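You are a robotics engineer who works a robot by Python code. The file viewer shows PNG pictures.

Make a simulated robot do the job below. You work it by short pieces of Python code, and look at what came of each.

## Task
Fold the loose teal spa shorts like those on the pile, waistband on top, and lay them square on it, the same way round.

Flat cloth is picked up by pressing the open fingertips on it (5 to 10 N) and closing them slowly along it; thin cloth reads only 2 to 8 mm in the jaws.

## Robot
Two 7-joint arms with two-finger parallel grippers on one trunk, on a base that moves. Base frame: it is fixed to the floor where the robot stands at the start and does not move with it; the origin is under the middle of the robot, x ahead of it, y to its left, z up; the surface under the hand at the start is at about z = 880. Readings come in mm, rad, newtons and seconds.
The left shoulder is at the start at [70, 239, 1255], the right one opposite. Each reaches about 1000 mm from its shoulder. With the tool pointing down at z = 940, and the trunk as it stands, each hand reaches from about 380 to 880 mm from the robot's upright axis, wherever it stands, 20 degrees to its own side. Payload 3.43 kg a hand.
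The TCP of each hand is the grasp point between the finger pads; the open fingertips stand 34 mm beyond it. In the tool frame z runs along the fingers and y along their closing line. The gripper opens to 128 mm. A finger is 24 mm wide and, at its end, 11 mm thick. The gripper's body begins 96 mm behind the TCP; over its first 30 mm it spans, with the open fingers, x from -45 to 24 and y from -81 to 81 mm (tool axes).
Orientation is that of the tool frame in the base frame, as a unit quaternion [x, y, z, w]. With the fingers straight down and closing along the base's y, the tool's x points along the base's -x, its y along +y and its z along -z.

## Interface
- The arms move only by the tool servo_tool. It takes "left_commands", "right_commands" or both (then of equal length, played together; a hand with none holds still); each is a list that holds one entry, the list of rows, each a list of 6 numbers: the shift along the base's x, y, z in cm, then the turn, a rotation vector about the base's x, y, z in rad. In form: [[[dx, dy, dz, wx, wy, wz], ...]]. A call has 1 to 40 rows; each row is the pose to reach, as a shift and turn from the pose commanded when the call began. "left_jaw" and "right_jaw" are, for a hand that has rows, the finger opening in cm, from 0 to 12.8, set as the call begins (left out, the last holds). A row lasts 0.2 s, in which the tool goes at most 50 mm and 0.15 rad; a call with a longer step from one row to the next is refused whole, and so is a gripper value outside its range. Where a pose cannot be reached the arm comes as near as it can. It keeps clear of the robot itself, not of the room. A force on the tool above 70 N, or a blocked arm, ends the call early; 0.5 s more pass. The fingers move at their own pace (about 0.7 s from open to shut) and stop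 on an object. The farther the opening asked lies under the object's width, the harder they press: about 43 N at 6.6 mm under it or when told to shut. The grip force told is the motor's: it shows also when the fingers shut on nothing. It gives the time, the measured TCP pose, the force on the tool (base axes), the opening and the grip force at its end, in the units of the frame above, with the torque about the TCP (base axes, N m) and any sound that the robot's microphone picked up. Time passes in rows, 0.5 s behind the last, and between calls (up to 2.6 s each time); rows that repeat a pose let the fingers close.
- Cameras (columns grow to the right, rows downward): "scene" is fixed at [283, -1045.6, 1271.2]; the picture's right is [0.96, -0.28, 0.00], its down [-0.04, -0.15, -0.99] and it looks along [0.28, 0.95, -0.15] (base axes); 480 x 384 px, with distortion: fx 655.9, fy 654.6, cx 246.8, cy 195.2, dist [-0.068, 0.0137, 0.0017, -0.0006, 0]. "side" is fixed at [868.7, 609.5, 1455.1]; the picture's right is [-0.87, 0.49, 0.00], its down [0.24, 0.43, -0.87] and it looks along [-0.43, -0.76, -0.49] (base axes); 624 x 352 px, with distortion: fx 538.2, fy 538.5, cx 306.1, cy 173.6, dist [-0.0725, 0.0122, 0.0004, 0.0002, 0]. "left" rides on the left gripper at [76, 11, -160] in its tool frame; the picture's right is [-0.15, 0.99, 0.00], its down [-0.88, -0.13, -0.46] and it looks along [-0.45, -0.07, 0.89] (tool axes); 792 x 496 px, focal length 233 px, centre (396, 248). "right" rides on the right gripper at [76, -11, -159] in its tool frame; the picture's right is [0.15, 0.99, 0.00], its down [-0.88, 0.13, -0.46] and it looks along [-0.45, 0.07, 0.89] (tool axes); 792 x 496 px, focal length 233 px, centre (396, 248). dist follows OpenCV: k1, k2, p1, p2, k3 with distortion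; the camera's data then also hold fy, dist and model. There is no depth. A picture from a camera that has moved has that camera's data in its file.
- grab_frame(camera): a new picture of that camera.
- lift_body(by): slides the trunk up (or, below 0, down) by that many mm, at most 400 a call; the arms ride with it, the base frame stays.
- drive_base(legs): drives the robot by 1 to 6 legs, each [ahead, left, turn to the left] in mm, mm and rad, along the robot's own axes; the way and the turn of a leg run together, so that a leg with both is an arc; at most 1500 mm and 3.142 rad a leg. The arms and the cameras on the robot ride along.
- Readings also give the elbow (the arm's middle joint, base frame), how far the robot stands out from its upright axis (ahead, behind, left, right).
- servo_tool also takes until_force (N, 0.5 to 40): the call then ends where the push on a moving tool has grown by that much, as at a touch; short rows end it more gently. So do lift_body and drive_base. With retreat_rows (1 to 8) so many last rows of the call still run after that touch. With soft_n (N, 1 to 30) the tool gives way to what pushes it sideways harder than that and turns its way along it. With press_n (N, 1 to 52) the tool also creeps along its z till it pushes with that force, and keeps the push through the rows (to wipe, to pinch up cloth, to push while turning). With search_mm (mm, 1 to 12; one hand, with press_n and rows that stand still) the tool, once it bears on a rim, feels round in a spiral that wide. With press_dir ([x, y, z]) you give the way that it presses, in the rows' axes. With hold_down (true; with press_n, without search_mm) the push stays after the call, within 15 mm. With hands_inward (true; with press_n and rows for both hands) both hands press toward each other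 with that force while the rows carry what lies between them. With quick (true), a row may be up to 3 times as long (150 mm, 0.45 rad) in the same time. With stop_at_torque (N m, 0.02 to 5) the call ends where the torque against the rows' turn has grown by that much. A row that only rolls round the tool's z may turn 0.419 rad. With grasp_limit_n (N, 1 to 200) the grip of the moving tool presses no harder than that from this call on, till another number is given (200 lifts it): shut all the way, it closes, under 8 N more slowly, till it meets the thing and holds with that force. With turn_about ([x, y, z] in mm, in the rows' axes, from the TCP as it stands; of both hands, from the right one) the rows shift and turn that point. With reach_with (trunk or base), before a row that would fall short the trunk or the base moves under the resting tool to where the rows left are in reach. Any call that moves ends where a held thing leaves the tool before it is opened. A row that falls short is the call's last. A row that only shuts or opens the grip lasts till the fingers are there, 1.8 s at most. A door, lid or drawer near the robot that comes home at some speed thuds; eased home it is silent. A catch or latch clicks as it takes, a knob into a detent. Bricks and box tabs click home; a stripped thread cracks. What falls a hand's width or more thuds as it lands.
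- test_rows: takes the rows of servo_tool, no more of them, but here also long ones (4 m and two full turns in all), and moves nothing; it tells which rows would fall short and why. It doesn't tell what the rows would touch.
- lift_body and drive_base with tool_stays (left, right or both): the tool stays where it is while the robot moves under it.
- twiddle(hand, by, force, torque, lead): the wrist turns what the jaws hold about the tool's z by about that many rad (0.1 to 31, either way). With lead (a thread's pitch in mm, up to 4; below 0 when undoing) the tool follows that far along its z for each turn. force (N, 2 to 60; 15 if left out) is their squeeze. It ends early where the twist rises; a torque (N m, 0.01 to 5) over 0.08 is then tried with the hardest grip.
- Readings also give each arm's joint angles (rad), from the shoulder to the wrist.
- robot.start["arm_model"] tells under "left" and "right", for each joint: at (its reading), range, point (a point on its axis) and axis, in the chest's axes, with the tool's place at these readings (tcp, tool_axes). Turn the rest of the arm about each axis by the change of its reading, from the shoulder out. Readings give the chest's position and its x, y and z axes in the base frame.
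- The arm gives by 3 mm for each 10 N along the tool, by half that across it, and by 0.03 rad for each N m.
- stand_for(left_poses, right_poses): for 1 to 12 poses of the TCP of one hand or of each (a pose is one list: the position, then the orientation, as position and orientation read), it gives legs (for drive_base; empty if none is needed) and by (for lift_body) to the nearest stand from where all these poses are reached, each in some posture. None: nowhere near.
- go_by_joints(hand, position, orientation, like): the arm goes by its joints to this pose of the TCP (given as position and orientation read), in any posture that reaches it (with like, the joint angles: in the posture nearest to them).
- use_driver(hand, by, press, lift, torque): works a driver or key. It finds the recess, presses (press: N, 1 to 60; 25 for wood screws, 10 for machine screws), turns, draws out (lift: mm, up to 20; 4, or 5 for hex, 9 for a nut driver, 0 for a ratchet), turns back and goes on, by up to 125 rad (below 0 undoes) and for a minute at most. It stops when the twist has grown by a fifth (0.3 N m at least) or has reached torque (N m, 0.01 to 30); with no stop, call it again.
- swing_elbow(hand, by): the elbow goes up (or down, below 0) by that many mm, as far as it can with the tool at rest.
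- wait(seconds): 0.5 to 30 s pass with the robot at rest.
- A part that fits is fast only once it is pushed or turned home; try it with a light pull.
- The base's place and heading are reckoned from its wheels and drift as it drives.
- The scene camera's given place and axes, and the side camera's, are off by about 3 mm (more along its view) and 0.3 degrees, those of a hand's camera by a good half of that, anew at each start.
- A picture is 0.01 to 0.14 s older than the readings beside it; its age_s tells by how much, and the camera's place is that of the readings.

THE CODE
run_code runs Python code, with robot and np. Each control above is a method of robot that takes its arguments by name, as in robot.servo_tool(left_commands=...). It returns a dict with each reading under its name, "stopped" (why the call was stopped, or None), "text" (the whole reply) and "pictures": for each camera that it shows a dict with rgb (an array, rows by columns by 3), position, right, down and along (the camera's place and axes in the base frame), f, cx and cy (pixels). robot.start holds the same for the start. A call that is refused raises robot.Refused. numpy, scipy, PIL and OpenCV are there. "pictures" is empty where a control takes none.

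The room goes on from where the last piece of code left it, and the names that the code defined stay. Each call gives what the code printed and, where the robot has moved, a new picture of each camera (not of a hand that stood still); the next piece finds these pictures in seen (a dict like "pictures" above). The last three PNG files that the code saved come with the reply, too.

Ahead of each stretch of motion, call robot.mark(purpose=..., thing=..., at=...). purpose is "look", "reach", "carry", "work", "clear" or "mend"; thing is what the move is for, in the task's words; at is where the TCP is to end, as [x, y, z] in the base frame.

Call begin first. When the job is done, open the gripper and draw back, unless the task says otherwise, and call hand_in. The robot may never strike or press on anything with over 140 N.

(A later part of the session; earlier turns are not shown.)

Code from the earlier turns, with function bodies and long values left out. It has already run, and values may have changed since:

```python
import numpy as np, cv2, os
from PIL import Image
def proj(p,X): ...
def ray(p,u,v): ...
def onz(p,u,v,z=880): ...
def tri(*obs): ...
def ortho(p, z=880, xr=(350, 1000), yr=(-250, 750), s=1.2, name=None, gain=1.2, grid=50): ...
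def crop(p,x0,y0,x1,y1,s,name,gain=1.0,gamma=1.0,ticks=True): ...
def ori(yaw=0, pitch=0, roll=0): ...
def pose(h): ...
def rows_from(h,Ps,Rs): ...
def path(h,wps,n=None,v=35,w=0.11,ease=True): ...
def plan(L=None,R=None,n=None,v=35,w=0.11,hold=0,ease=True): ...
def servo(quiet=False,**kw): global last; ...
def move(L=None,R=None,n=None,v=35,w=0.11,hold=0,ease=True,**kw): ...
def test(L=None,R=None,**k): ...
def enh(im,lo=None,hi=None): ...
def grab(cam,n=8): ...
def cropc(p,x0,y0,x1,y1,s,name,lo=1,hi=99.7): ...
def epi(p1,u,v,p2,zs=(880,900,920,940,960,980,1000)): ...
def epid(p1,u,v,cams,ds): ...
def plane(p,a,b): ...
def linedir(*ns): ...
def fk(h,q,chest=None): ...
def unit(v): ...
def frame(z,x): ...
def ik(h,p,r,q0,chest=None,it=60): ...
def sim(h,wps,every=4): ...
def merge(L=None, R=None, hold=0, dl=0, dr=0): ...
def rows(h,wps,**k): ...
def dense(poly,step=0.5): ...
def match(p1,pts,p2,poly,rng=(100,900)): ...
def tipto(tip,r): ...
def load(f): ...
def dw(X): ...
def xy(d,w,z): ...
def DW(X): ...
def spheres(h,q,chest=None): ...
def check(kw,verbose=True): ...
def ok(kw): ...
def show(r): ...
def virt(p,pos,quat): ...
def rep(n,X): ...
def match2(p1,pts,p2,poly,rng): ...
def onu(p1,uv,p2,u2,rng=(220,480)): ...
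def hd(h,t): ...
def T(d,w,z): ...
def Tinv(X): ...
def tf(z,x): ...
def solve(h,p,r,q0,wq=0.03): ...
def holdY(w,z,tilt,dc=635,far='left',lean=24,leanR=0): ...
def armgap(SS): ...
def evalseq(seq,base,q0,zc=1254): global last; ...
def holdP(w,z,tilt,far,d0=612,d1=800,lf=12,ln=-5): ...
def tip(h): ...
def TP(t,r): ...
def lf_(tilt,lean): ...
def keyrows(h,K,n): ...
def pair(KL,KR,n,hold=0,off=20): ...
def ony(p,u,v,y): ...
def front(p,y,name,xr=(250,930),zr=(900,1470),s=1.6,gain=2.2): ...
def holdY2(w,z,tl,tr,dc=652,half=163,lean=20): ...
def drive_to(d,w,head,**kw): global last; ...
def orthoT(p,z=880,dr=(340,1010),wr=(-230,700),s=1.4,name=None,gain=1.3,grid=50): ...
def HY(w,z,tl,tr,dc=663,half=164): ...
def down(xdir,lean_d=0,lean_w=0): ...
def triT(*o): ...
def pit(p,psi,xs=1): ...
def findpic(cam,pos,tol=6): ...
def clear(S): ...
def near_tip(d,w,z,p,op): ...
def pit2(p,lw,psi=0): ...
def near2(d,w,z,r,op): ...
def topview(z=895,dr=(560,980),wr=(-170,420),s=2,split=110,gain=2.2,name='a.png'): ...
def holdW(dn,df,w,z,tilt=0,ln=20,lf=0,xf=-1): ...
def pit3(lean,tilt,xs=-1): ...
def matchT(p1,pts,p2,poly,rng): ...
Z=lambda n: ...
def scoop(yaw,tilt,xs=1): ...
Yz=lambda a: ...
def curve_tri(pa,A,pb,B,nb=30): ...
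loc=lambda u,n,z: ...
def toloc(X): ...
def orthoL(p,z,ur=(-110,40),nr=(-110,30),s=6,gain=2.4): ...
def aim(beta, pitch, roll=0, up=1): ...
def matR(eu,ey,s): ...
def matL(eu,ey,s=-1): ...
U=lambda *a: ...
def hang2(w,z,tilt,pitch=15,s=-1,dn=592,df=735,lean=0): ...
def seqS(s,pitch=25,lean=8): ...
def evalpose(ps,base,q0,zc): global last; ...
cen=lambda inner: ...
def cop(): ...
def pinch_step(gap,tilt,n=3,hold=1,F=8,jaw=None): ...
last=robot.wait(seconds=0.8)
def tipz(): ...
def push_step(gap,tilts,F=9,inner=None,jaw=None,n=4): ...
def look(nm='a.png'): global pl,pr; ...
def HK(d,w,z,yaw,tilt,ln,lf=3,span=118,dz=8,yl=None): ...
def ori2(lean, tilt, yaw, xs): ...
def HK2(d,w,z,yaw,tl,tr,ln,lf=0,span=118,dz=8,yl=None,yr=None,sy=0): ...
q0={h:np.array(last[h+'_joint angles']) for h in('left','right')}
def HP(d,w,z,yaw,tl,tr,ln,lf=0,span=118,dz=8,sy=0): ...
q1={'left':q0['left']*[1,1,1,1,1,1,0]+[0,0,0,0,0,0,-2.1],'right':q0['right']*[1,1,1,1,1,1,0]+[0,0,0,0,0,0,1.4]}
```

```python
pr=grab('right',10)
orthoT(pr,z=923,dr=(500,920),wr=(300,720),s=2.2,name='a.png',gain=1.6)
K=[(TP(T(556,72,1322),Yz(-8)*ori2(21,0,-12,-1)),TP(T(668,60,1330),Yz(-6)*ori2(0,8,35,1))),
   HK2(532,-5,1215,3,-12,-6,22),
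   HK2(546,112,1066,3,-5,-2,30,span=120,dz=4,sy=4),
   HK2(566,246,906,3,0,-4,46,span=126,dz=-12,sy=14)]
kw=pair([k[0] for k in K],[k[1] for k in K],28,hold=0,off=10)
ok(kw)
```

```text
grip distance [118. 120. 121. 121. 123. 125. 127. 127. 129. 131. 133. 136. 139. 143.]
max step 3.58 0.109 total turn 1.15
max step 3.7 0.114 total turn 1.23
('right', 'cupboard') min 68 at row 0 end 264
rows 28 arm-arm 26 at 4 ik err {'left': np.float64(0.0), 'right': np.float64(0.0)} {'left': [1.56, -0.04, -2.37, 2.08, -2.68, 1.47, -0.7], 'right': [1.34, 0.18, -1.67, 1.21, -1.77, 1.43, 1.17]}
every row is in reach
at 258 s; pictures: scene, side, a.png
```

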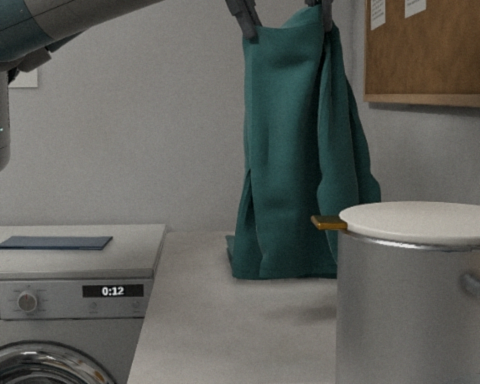

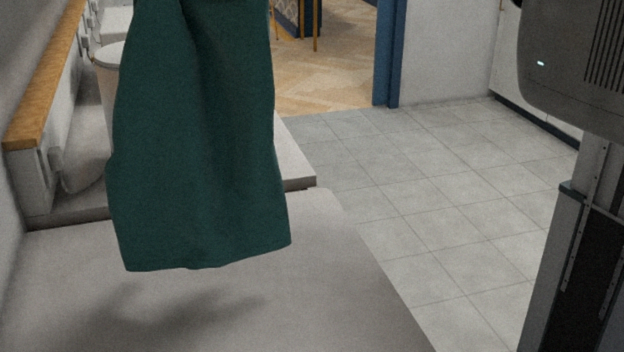

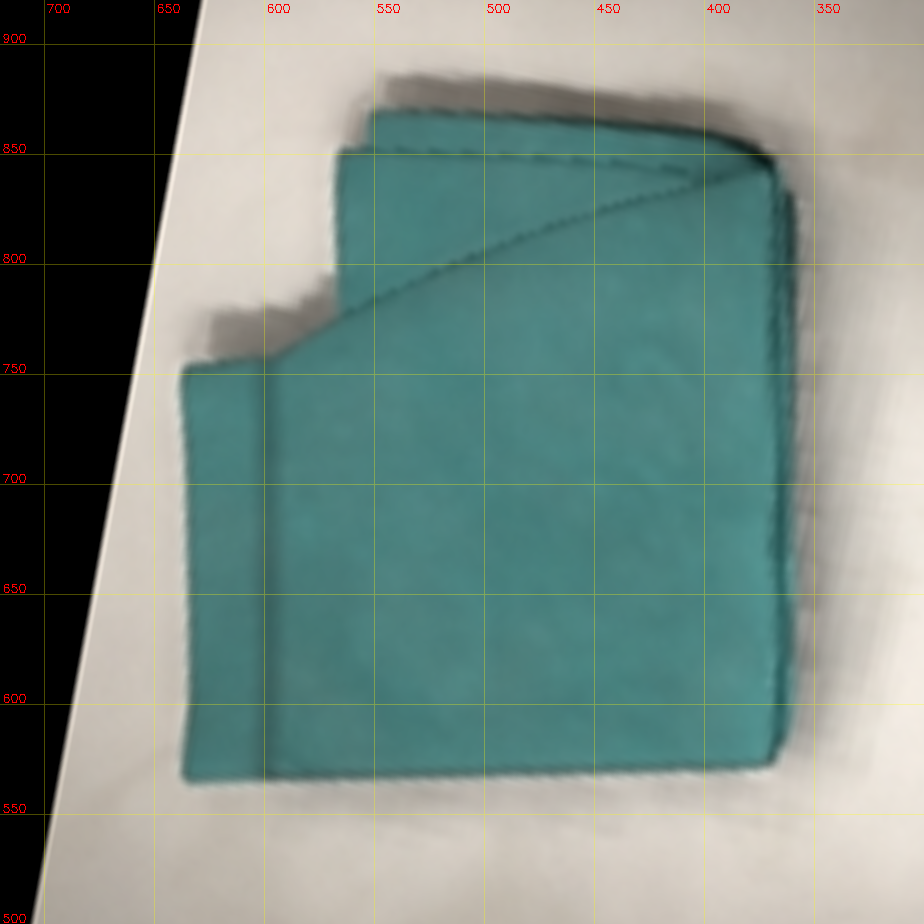

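```python
pl=grab('left',8);pr=grab('right',8);pc=grab('scene',8);ps=grab('side',8)
a=crop(pc,215,0,400,300,3.5,None,gain=2.0); b=crop(ps,80,0,320,300,3.5,None,gain=2.4)
Image.fromarray(np.hstack([a,b])).save('a.png')
a=crop(pl,280,90,480,300,4,None,gain=1.8);b=crop(pr,300,90,500,300,4,None,gain=1.9)
Image.fromarray(np.hstack([a,b])).save('b.png')
```

```text
at 258 s; pictures: a.png, b.png
```

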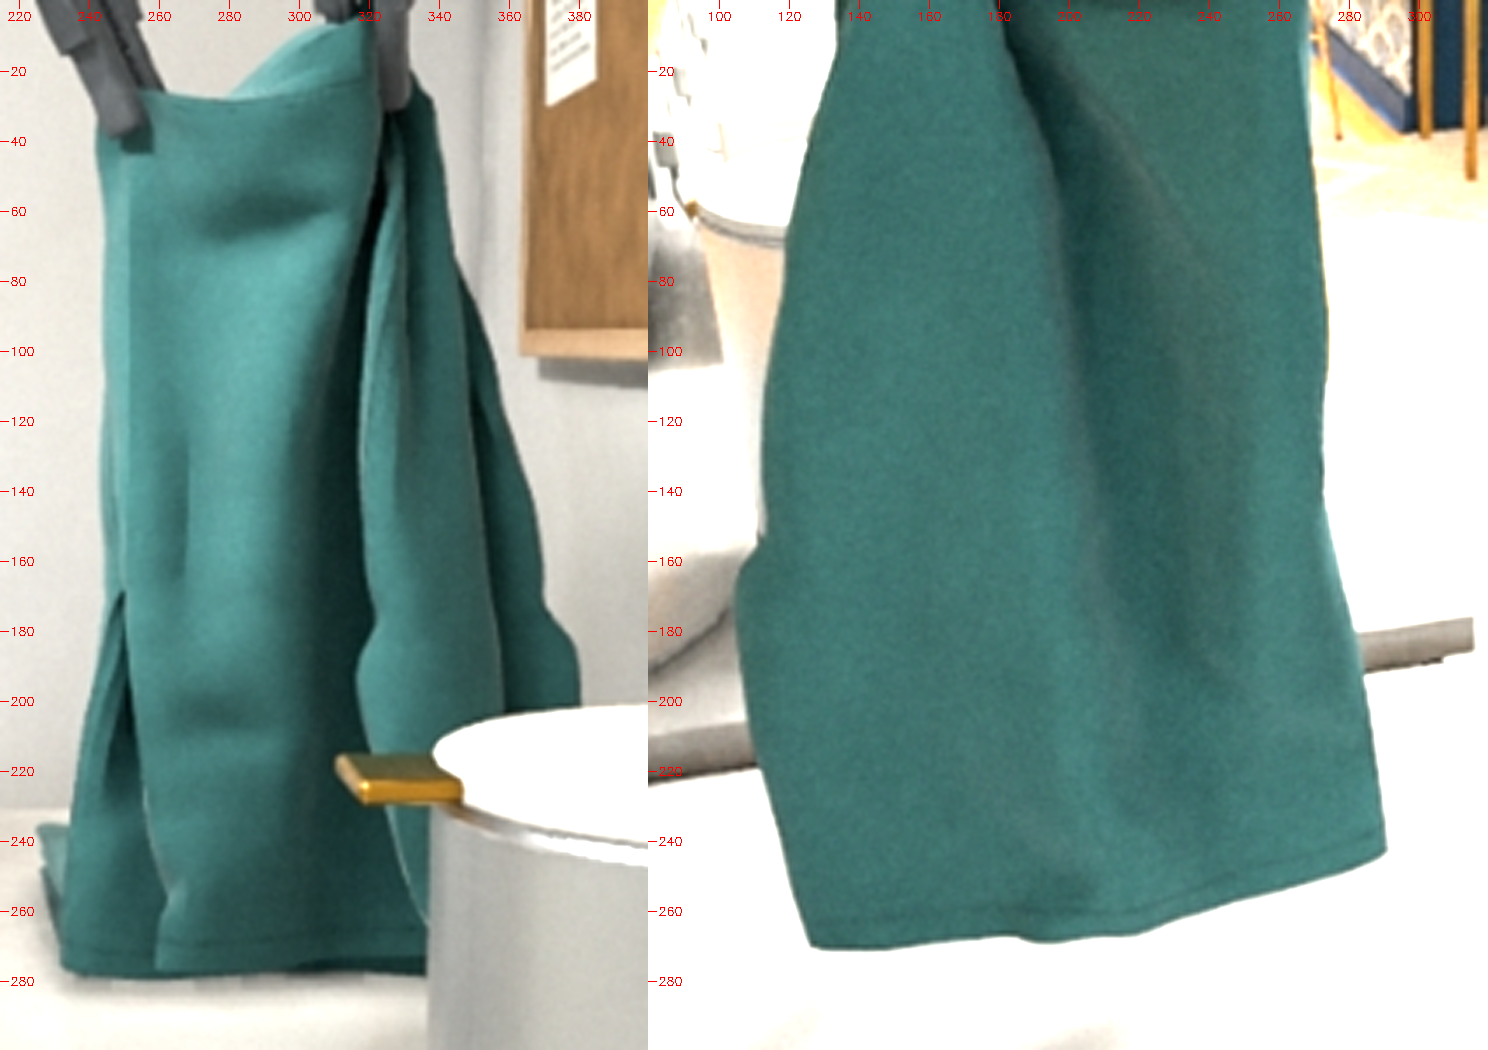

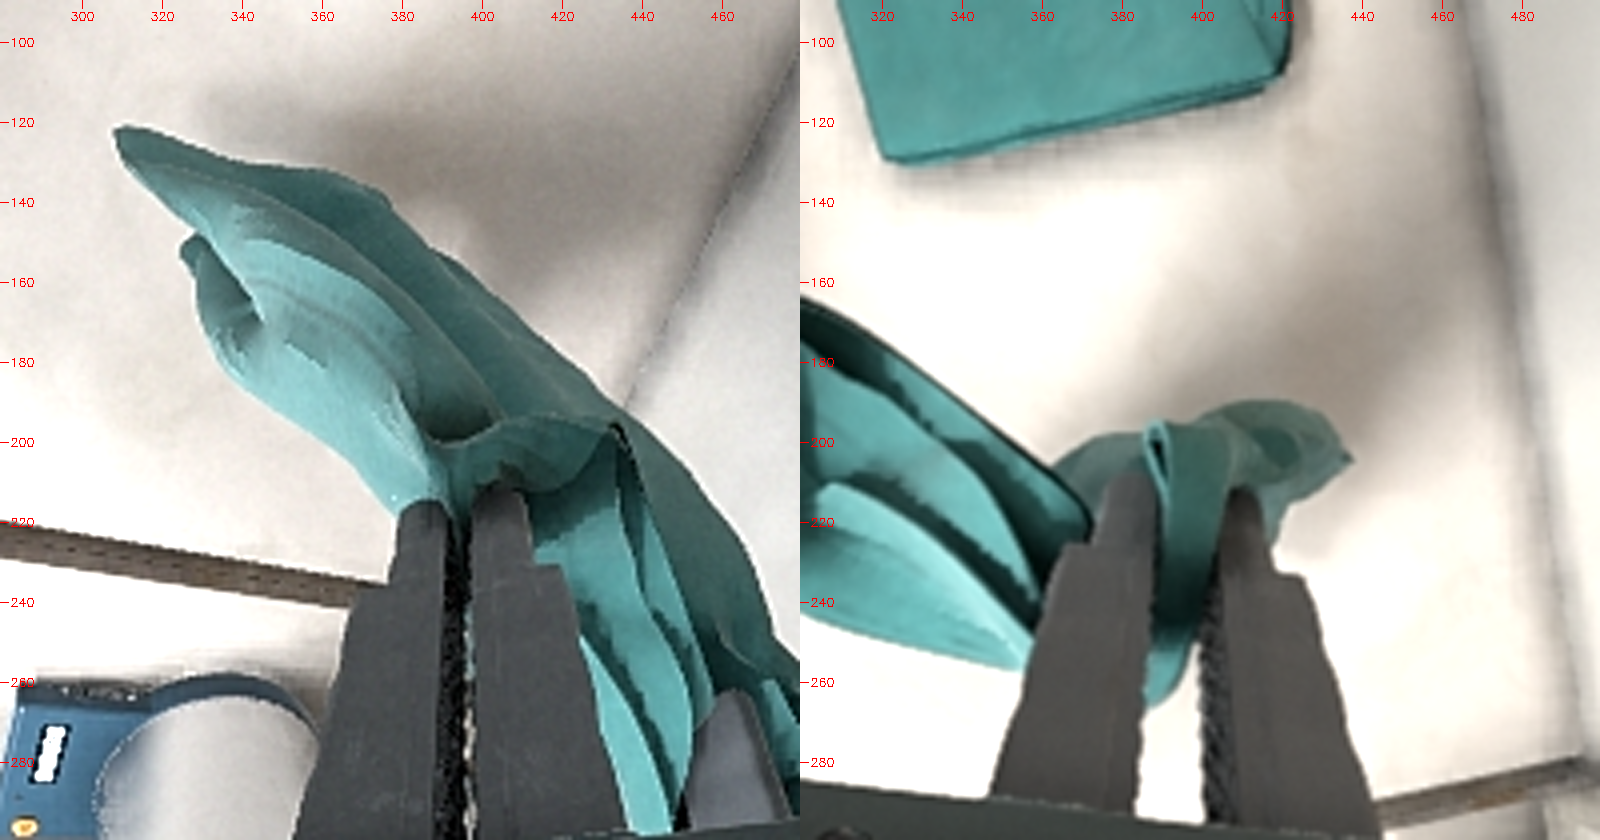

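```python
K=[(TP(T(556,72,1322),Yz(-8)*ori2(21,0,-25,-1)),TP(T(668,60,1330),Yz(-6)*ori2(0,8,35,1))),
   (TP(T(532,-8,1212),Yz(3)*ori2(22,-12,-30,-1)),HK2(532,-8,1212,3,-12,-6,22)[1]),
   (TP(T(546,104,1064),Yz(3)*ori2(32,-5,-20,-1)),HK2(546,104,1064,3,-5,-2,30,span=121,dz=4,sy=4)[1]),
   HK2(566,234,906,3,0,-4,46,span=126,dz=-12,sy=14)]
robot.mark(purpose='mend',thing='loose teal spa shorts (lay down again to open the side flap)',at=list(map(float,K[-1][0][0])))
kw=pair([k[0] for k in K],[k[1] for k in K],30,hold=1,off=10)
if ok(kw):
    servo(**kw)
```

```text
grip distance [118. 120. 121. 121. 122. 124. 127. 127. 128. 131. 133. 136. 138. 141.
 143.]
max step 3.26 0.069 total turn 1.15
max step 3.39 0.105 total turn 1.23
('right', 'cupboard') min 68 at row 0 end 255
rows 31 arm-arm 20 at 5 ik err {'left': np.float64(0.0), 'right': np.float64(0.0)} {'left': [1.48, 0.01, -2.27, 2.06, -2.7, 1.53, -0.81], 'right': [1.34, 0.2, -1.67, 1.24, -1.77, 1.43, 1.18]}
every row is in reach
t 265.5 stopped None
left [577.5, 123.3, 929.7] [0.067, 0.917, -0.027, 0.391] F [0.3, -0.6, -1.8] w 3.6 43.0 elbow [565.0, 384.0, 1278.0] q [1.468, 0.009, -2.257, 2.072, -2.705, 1.553, -0.826]
right [728.5, 118.4, 928.5] [0.997, -0.073, -0.005, 0.037] F [-0.5, -1.5, 3.7] w 10.0 36.9 elbow [537.0, -128.0, 1260.0] q [1.389, 0.202, -1.761, 1.262, -1.703, 1.372, 1.203]
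at 266 s; pictures: scene, right, left, side
```

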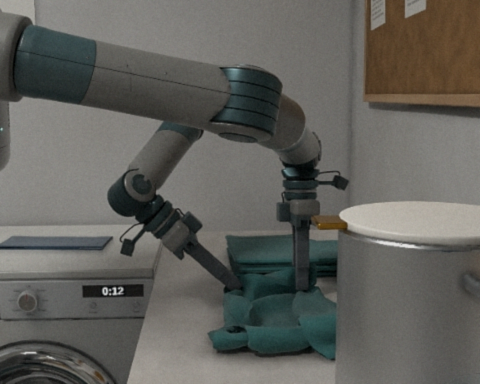

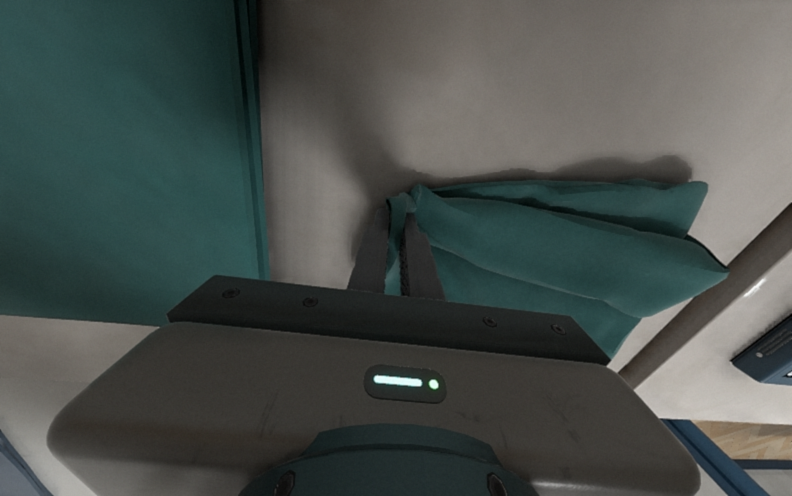

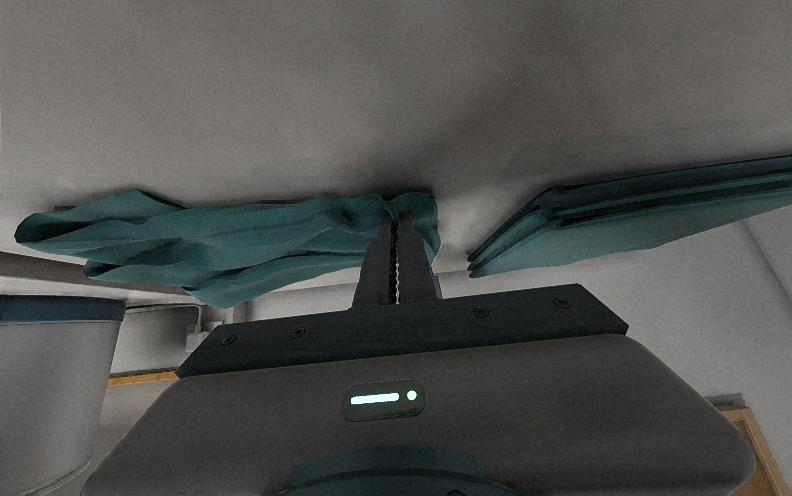

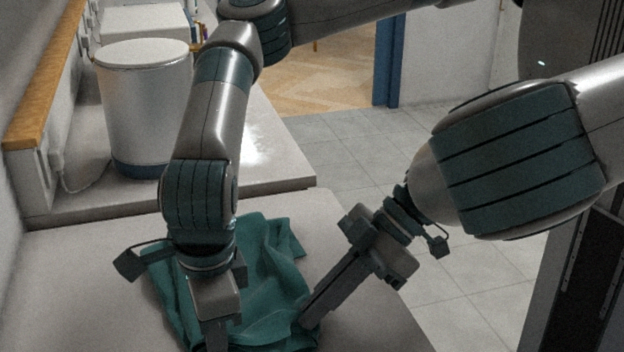

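```python
pl=grab('left',10);pr=grab('right',10);pc=grab('scene',10);ps=grab('side',10)
orthoT(pr,z=890,dr=(450,900),wr=(-160,380),s=2,name='a.png',gain=1.9)
a=crop(pc,195,255,350,370,6,None,gain=1.9); b=crop(ps,130,200,340,352,4.43,None,gain=1.9)
Image.fromarray(np.vstack([a,b[:,:a.shape[1]]])).save('b.png')
crop(pl,0,160,480,330,2.8,'c.png',gain=2.2);
```

```text
at 266 s; pictures: a.png, b.png, c.png
```

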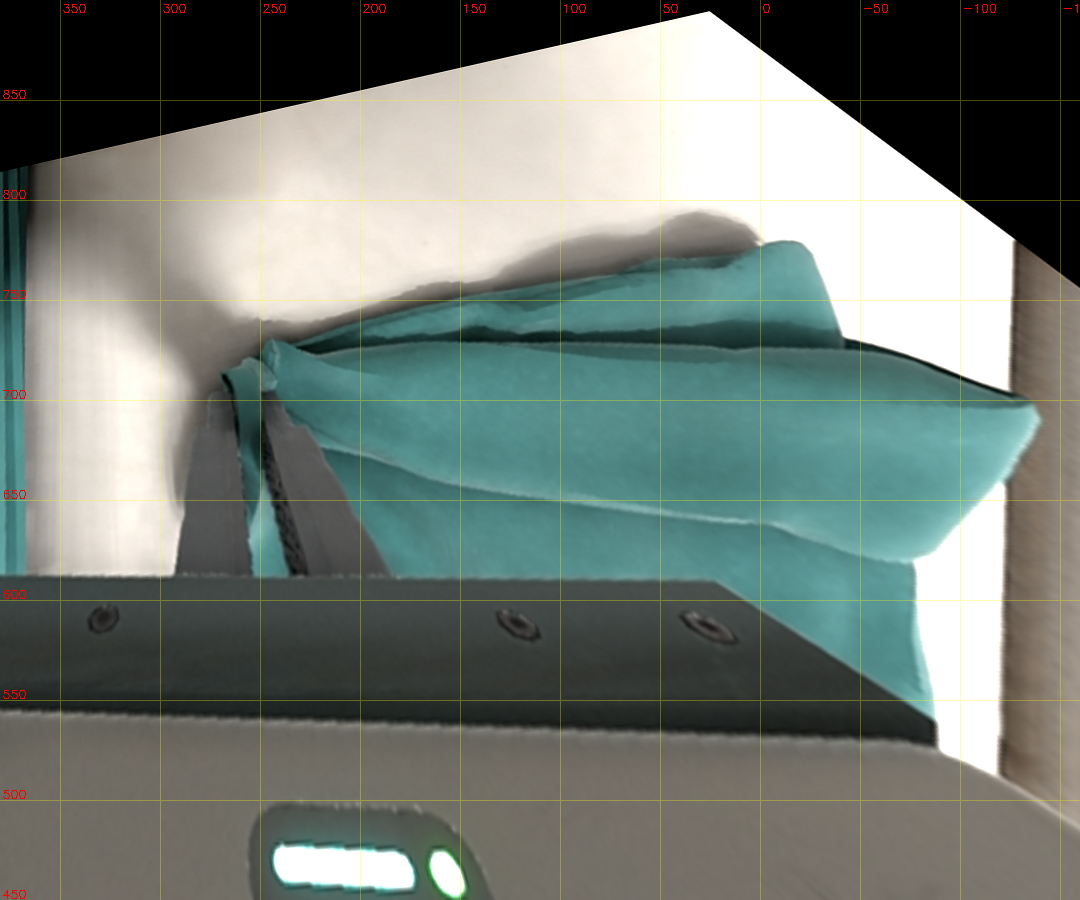

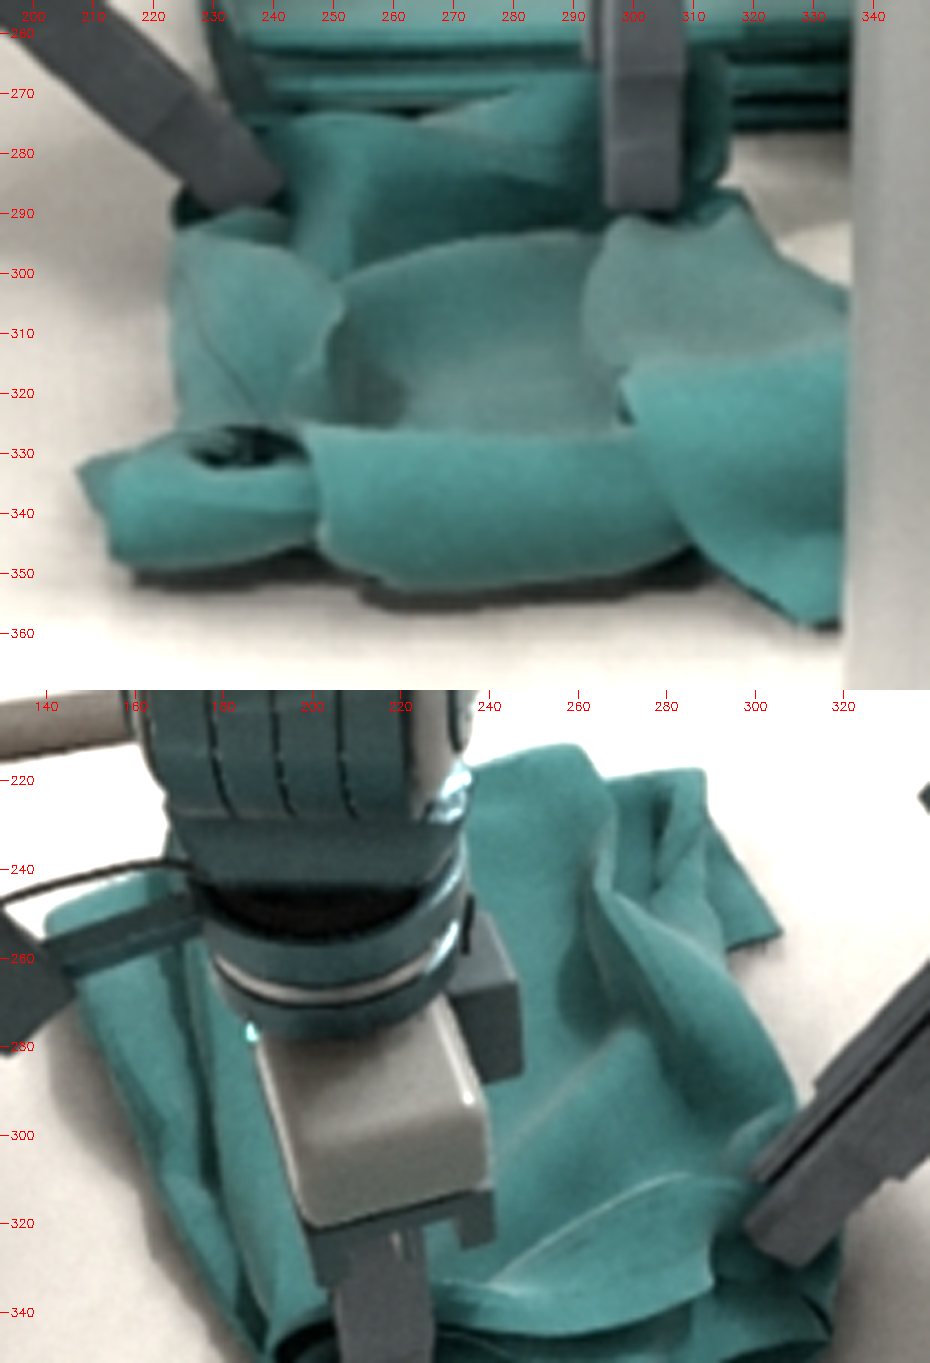

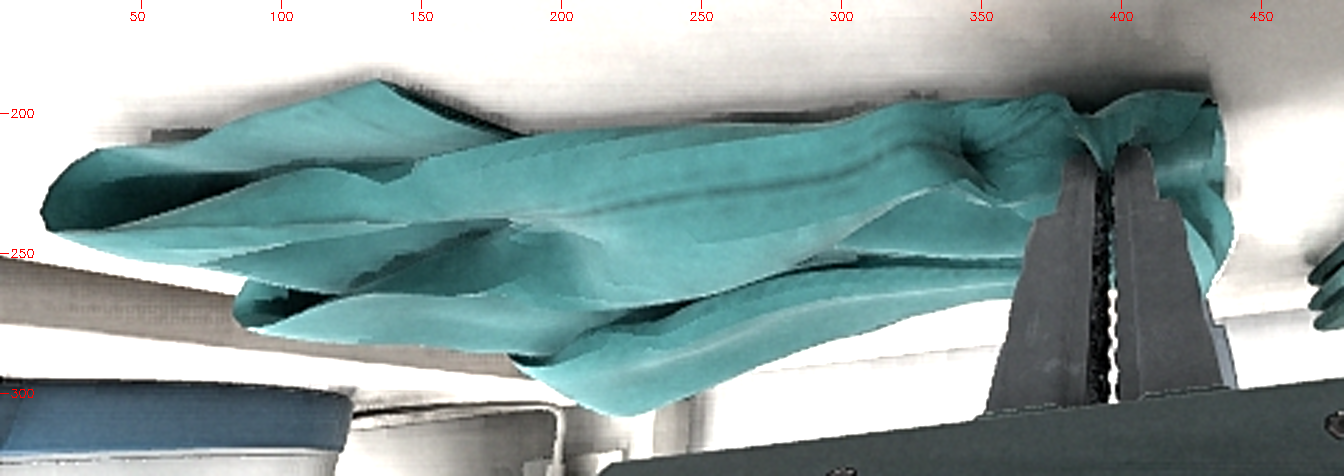

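```python
print(Tinv(tip('left')),Tinv(tip('right')))
```

```text
[566.63647707 235.4255188  906.15606153] [691.15191601 256.31550123 894.59472266]
at 266 s; pictures: none, as the robot has not moved
```

```python
ps=grab('side',12); pc=grab('scene',12); pl=grab('left',12); pr=grab('right',12)
a=crop(ps,0,0,624,352,2,'a.png',gain=1.2)
Image.fromarray(np.vstack([crop(pl,0,0,792,496,1.5,None,gain=1.8),crop(pr,0,0,792,496,1.5,None,gain=1.8)])).save('b.png')
crop(pc,0,0,480,384,2,'c.png',gain=1.2);
print(last['text'])
```

```text
time_s: 265.5
left_position: [577.5, 123.3, 929.7]
left_orientation: [0.067, 0.917, -0.027, 0.391]
left_force: [0.3, -0.6, -1.8]
left_ft_torque: [0.12, -0.22, 0.14]
left_gripper_width: 3.6
left_gripper_force: 43.0
left_joint angles: [1.468, 0.009, -2.257, 2.072, -2.705, 1.553, -0.826]
left_elbow: [565.0, 384.0, 1278.0]
right_position: [728.5, 118.4, 928.5]
right_orientation: [0.997, -0.073, -0.005, 0.037]
right_force: [-0.5, -1.5, 3.7]
right_ft_torque: [-0.1, 0.12, -0.02]
right_gripper_width: 10.0
right_gripper_force: 36.9
right_joint angles: [1.389, 0.202, -1.761, 1.262, -1.703, 1.372, 1.203]
right_elbow: [537.0, -128.0, 1260.0]
left joints allow a turn about the tool's z of: [2.443, -4.189]
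right joints allow a turn about the tool's z of: [1.745, -4.189]
trunk travel left (down, up): [-822.0, 118.0]
robot x, y, heading: [62.3, 187.6, -0.041]
stands out: [770.0, 300.0, 310.0, 370.0]
chest position: [67.5, 185.4, 1342.0]
chest axes: [[0.9991, -0.0414, -0.0042], [0.0414, 0.9991, 0.0005], [0.0042, -0.0006, 1.0]]
stops so far: 1
at 266 s; pictures: a.png, b.png, c.png
```

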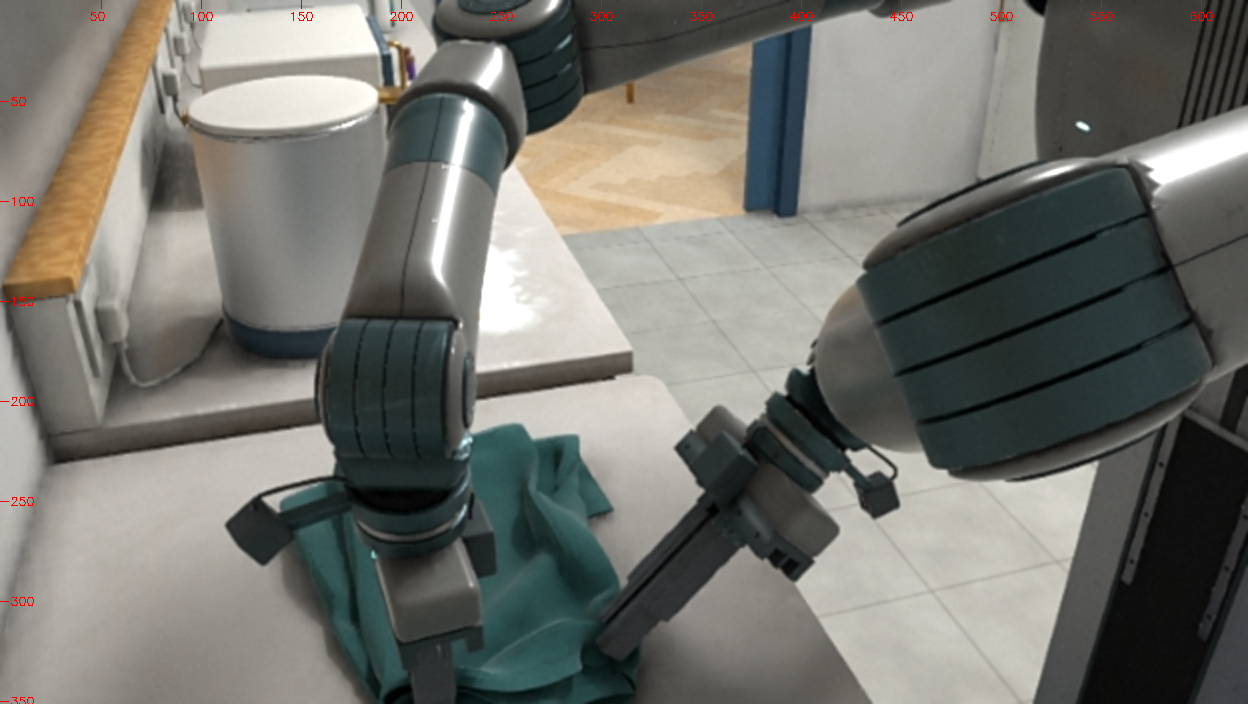

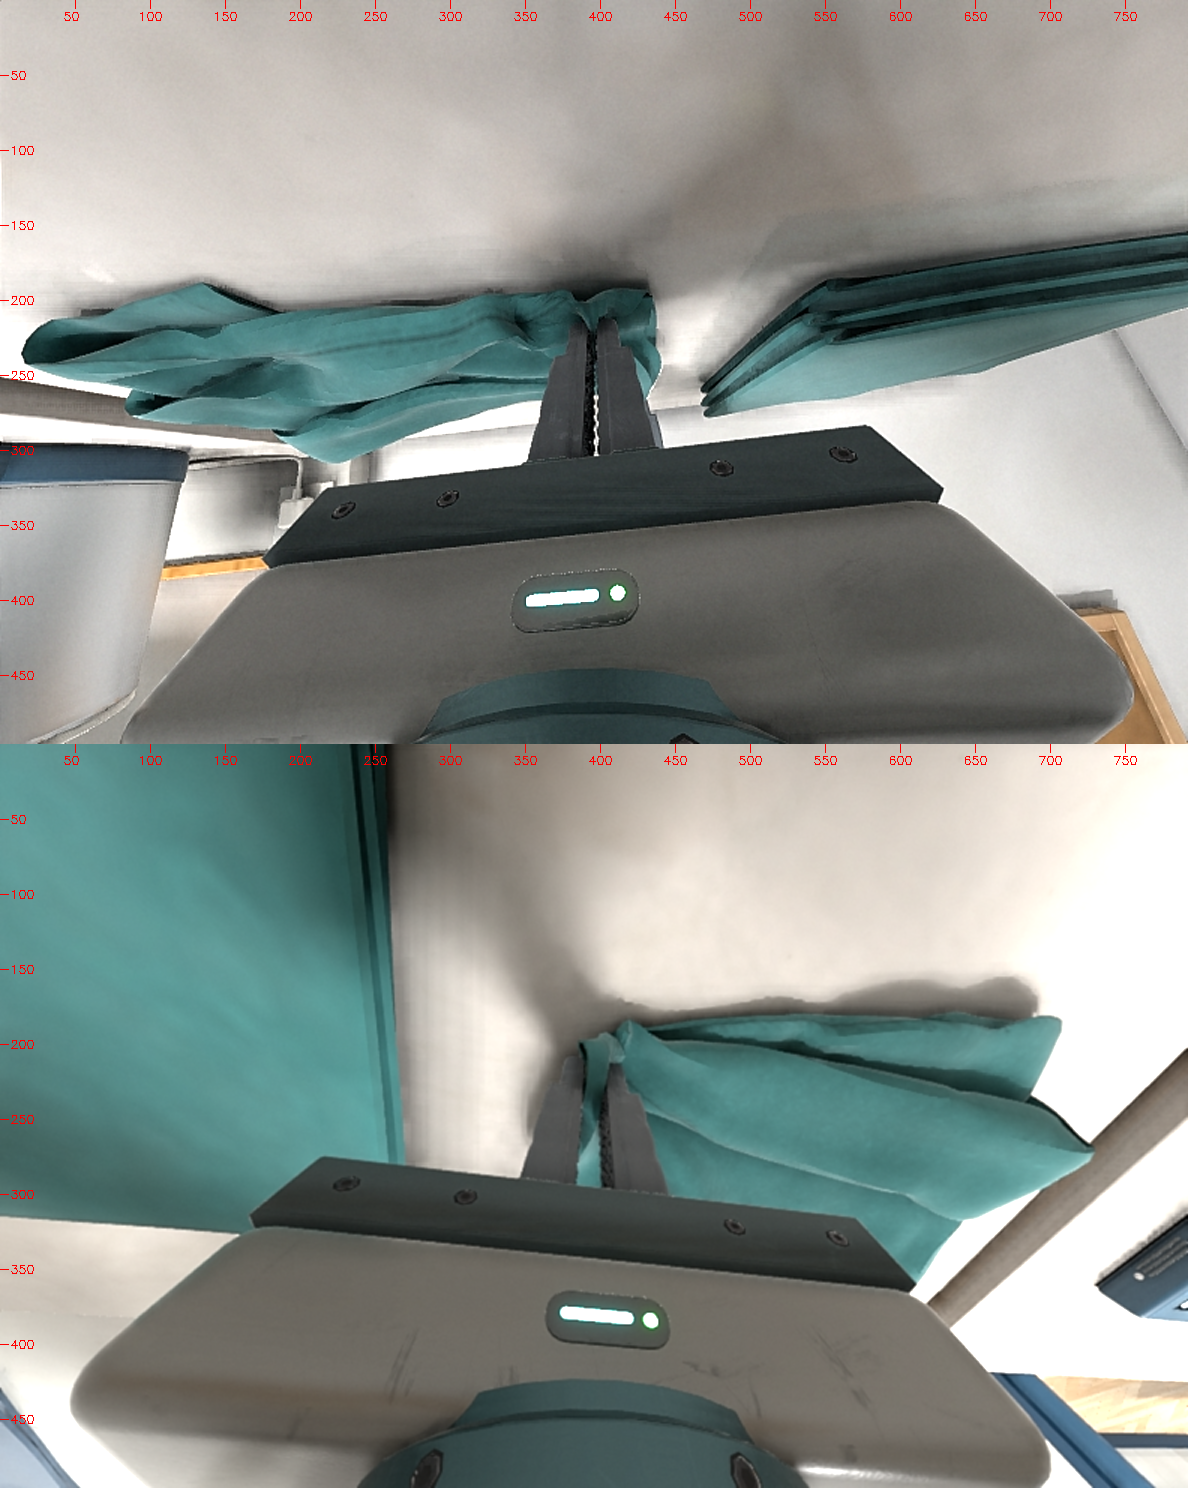

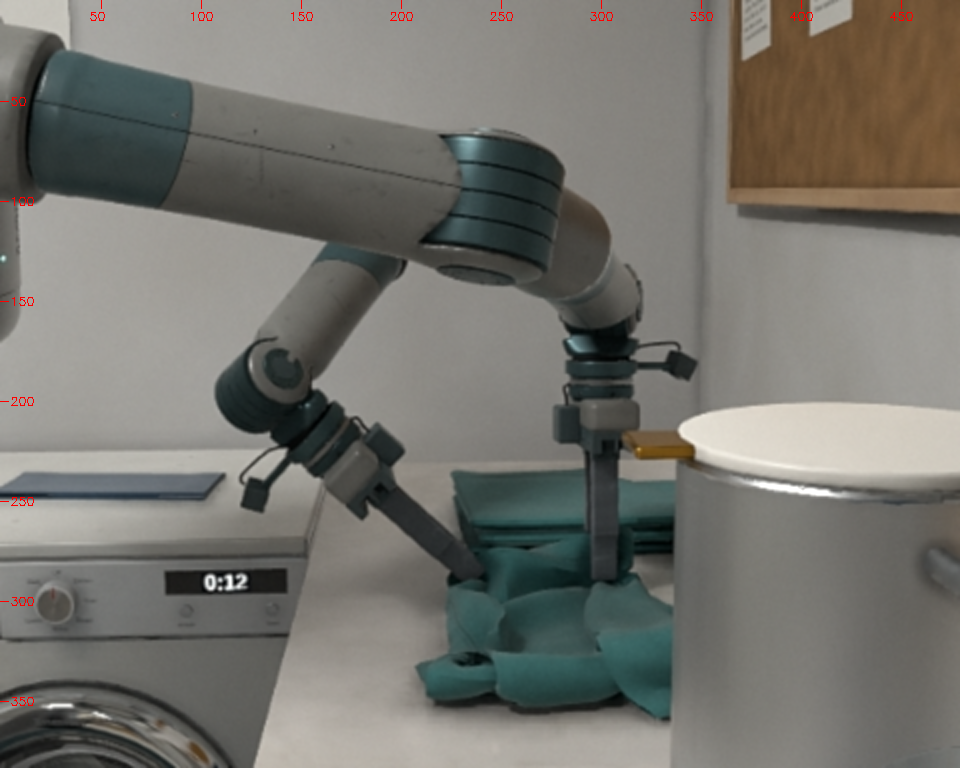

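```python
r0=pose('right')[1]
K=[TP(T(693,285,894),r0),TP(T(694,303,897),r0),TP(T(696,310,930),r0),TP(T(700,270,985),Yz(-12)*pit3(0,0,1))]
rr,_,_=keyrows('right',K,10)
kw=merge(R=rr)
if ok(kw):
    robot.mark(purpose='mend',thing='teal spa shorts',at=K[-1][0].round().tolist())
    servo(**kw,right_jaw=5.0)
    pr=grab('right',12); pl=grab('left',12); ps=grab('side',12)
    crop(pr,200,60,720,340,2.5,'a.png',gain=1.6)
    orthoT(pr,z=892,dr=(500,860),wr=(-150,400),s=2.2,name='b.png',gain=1.7)
    crop(pl,180,150,520,330,4,'c.png',gain=2.0)
```

```text
rows 10 arm-arm 113 at 6 ik err {'left': 0, 'right': np.float64(0.0)} {'left': [1.47, 0.01, -2.26, 2.07, -2.7, 1.55, -0.83], 'right': [1.49, 0.24, -1.67, 1.31, -1.62, 1.43, 1.44]}
every row is in reach
t 268.9 stopped None
left [577.5, 122.8, 928.9] [0.067, 0.917, -0.027, 0.391] F [0.6, -0.4, -1.5] w 3.6 43.2 elbow [565.0, 383.0, 1277.0] q [1.466, 0.007, -2.258, 2.07, -2.707, 1.555, -0.826]
right [738.4, 125.9, 1017.5] [0.98, -0.201, 0.0, -0.002] F [0.3, 0.9, 0.2] w 50.2 0.1 elbow [540.0, -148.0, 1303.0] q [1.485, 0.251, -1.667, 1.34, -1.63, 1.435, 1.463]
at 269 s; pictures: scene, right, side, a.png, b.png, c.png
```

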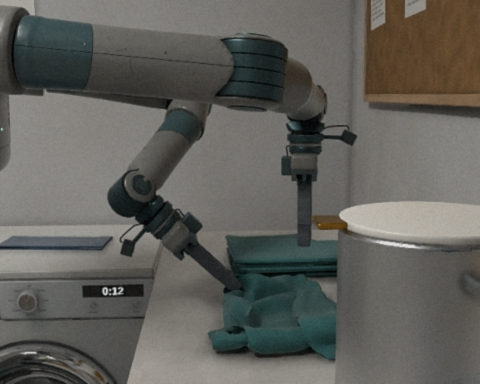

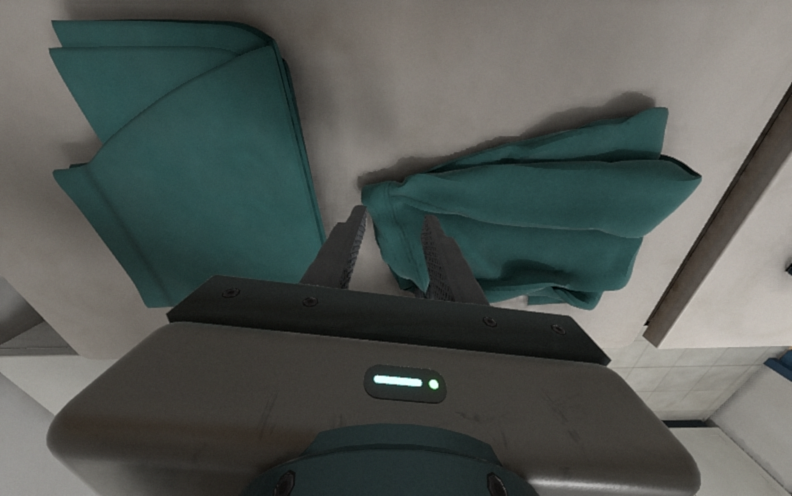

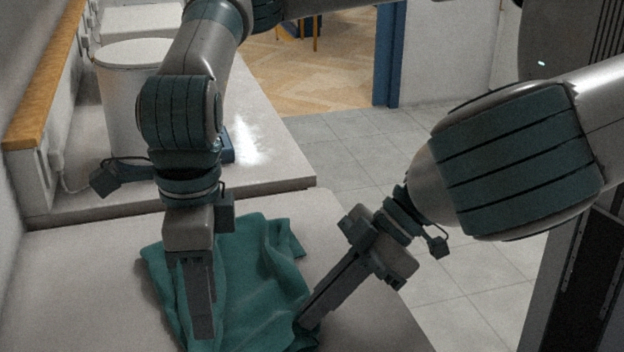

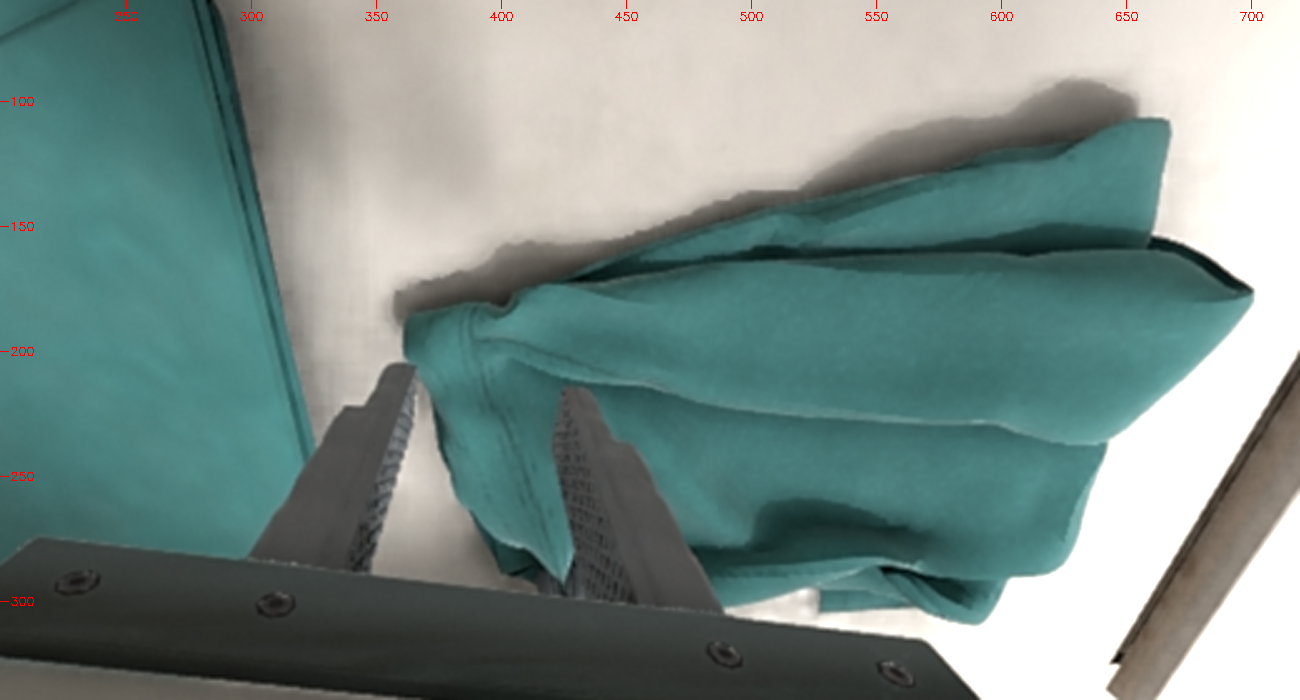

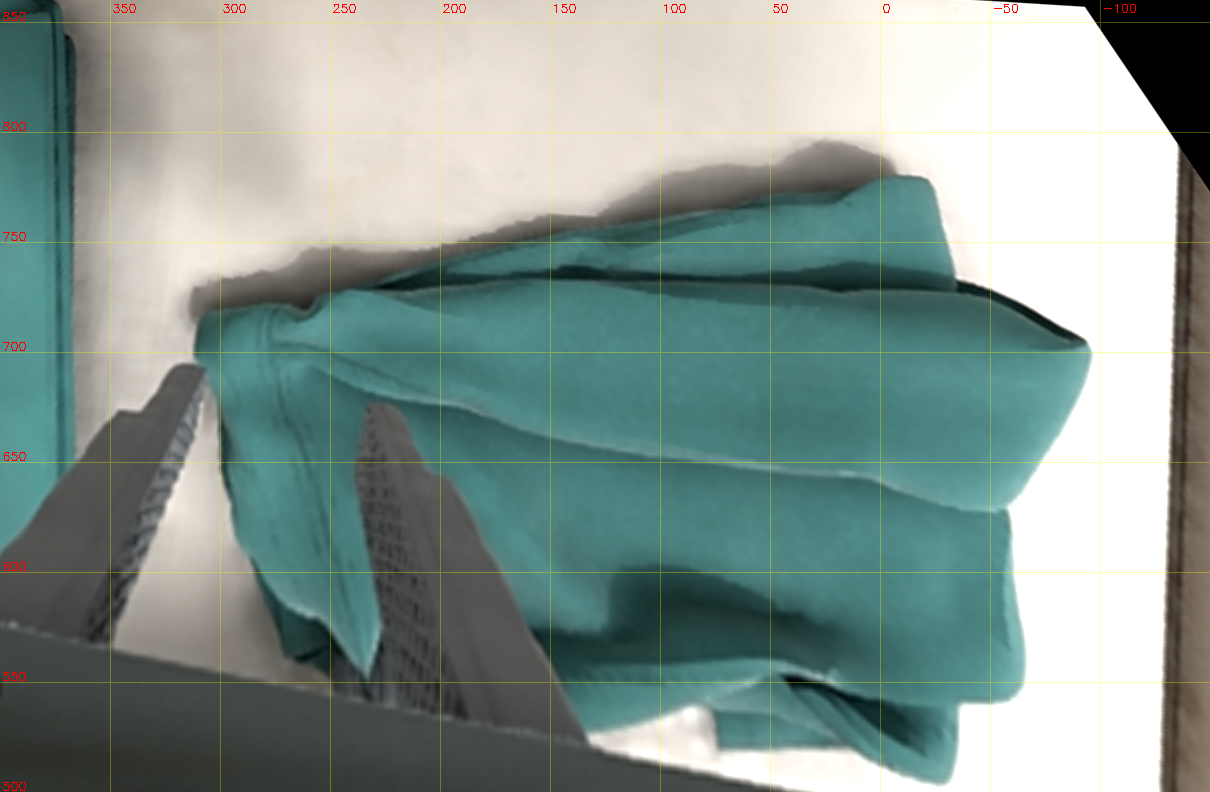

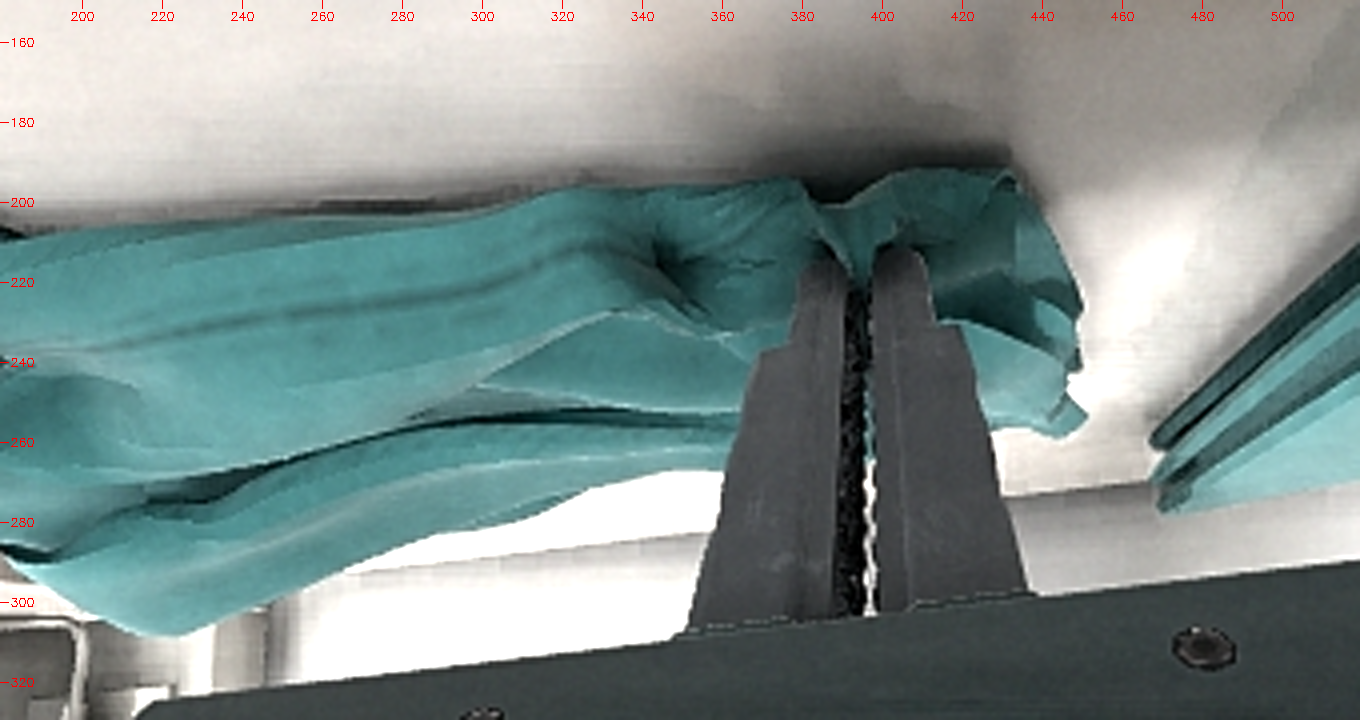

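```python
pr=grab('right',24); ps=grab('side',24); pc=grab('scene',24)
a=crop(pr,350,150,510,240,9,None,gain=1.9); b=crop(pr,560,95,720,250,9,None,gain=1.7)
Image.fromarray(np.vstack([a,b[300:1200]])).save('a.png')
crop(ps,125,195,335,352,6,'b.png',gain=1.9)
crop(pc,195,255,345,370,8,'c.png',gain=2.0);
```

```text
at 269 s; pictures: a.png, b.png, c.png
```

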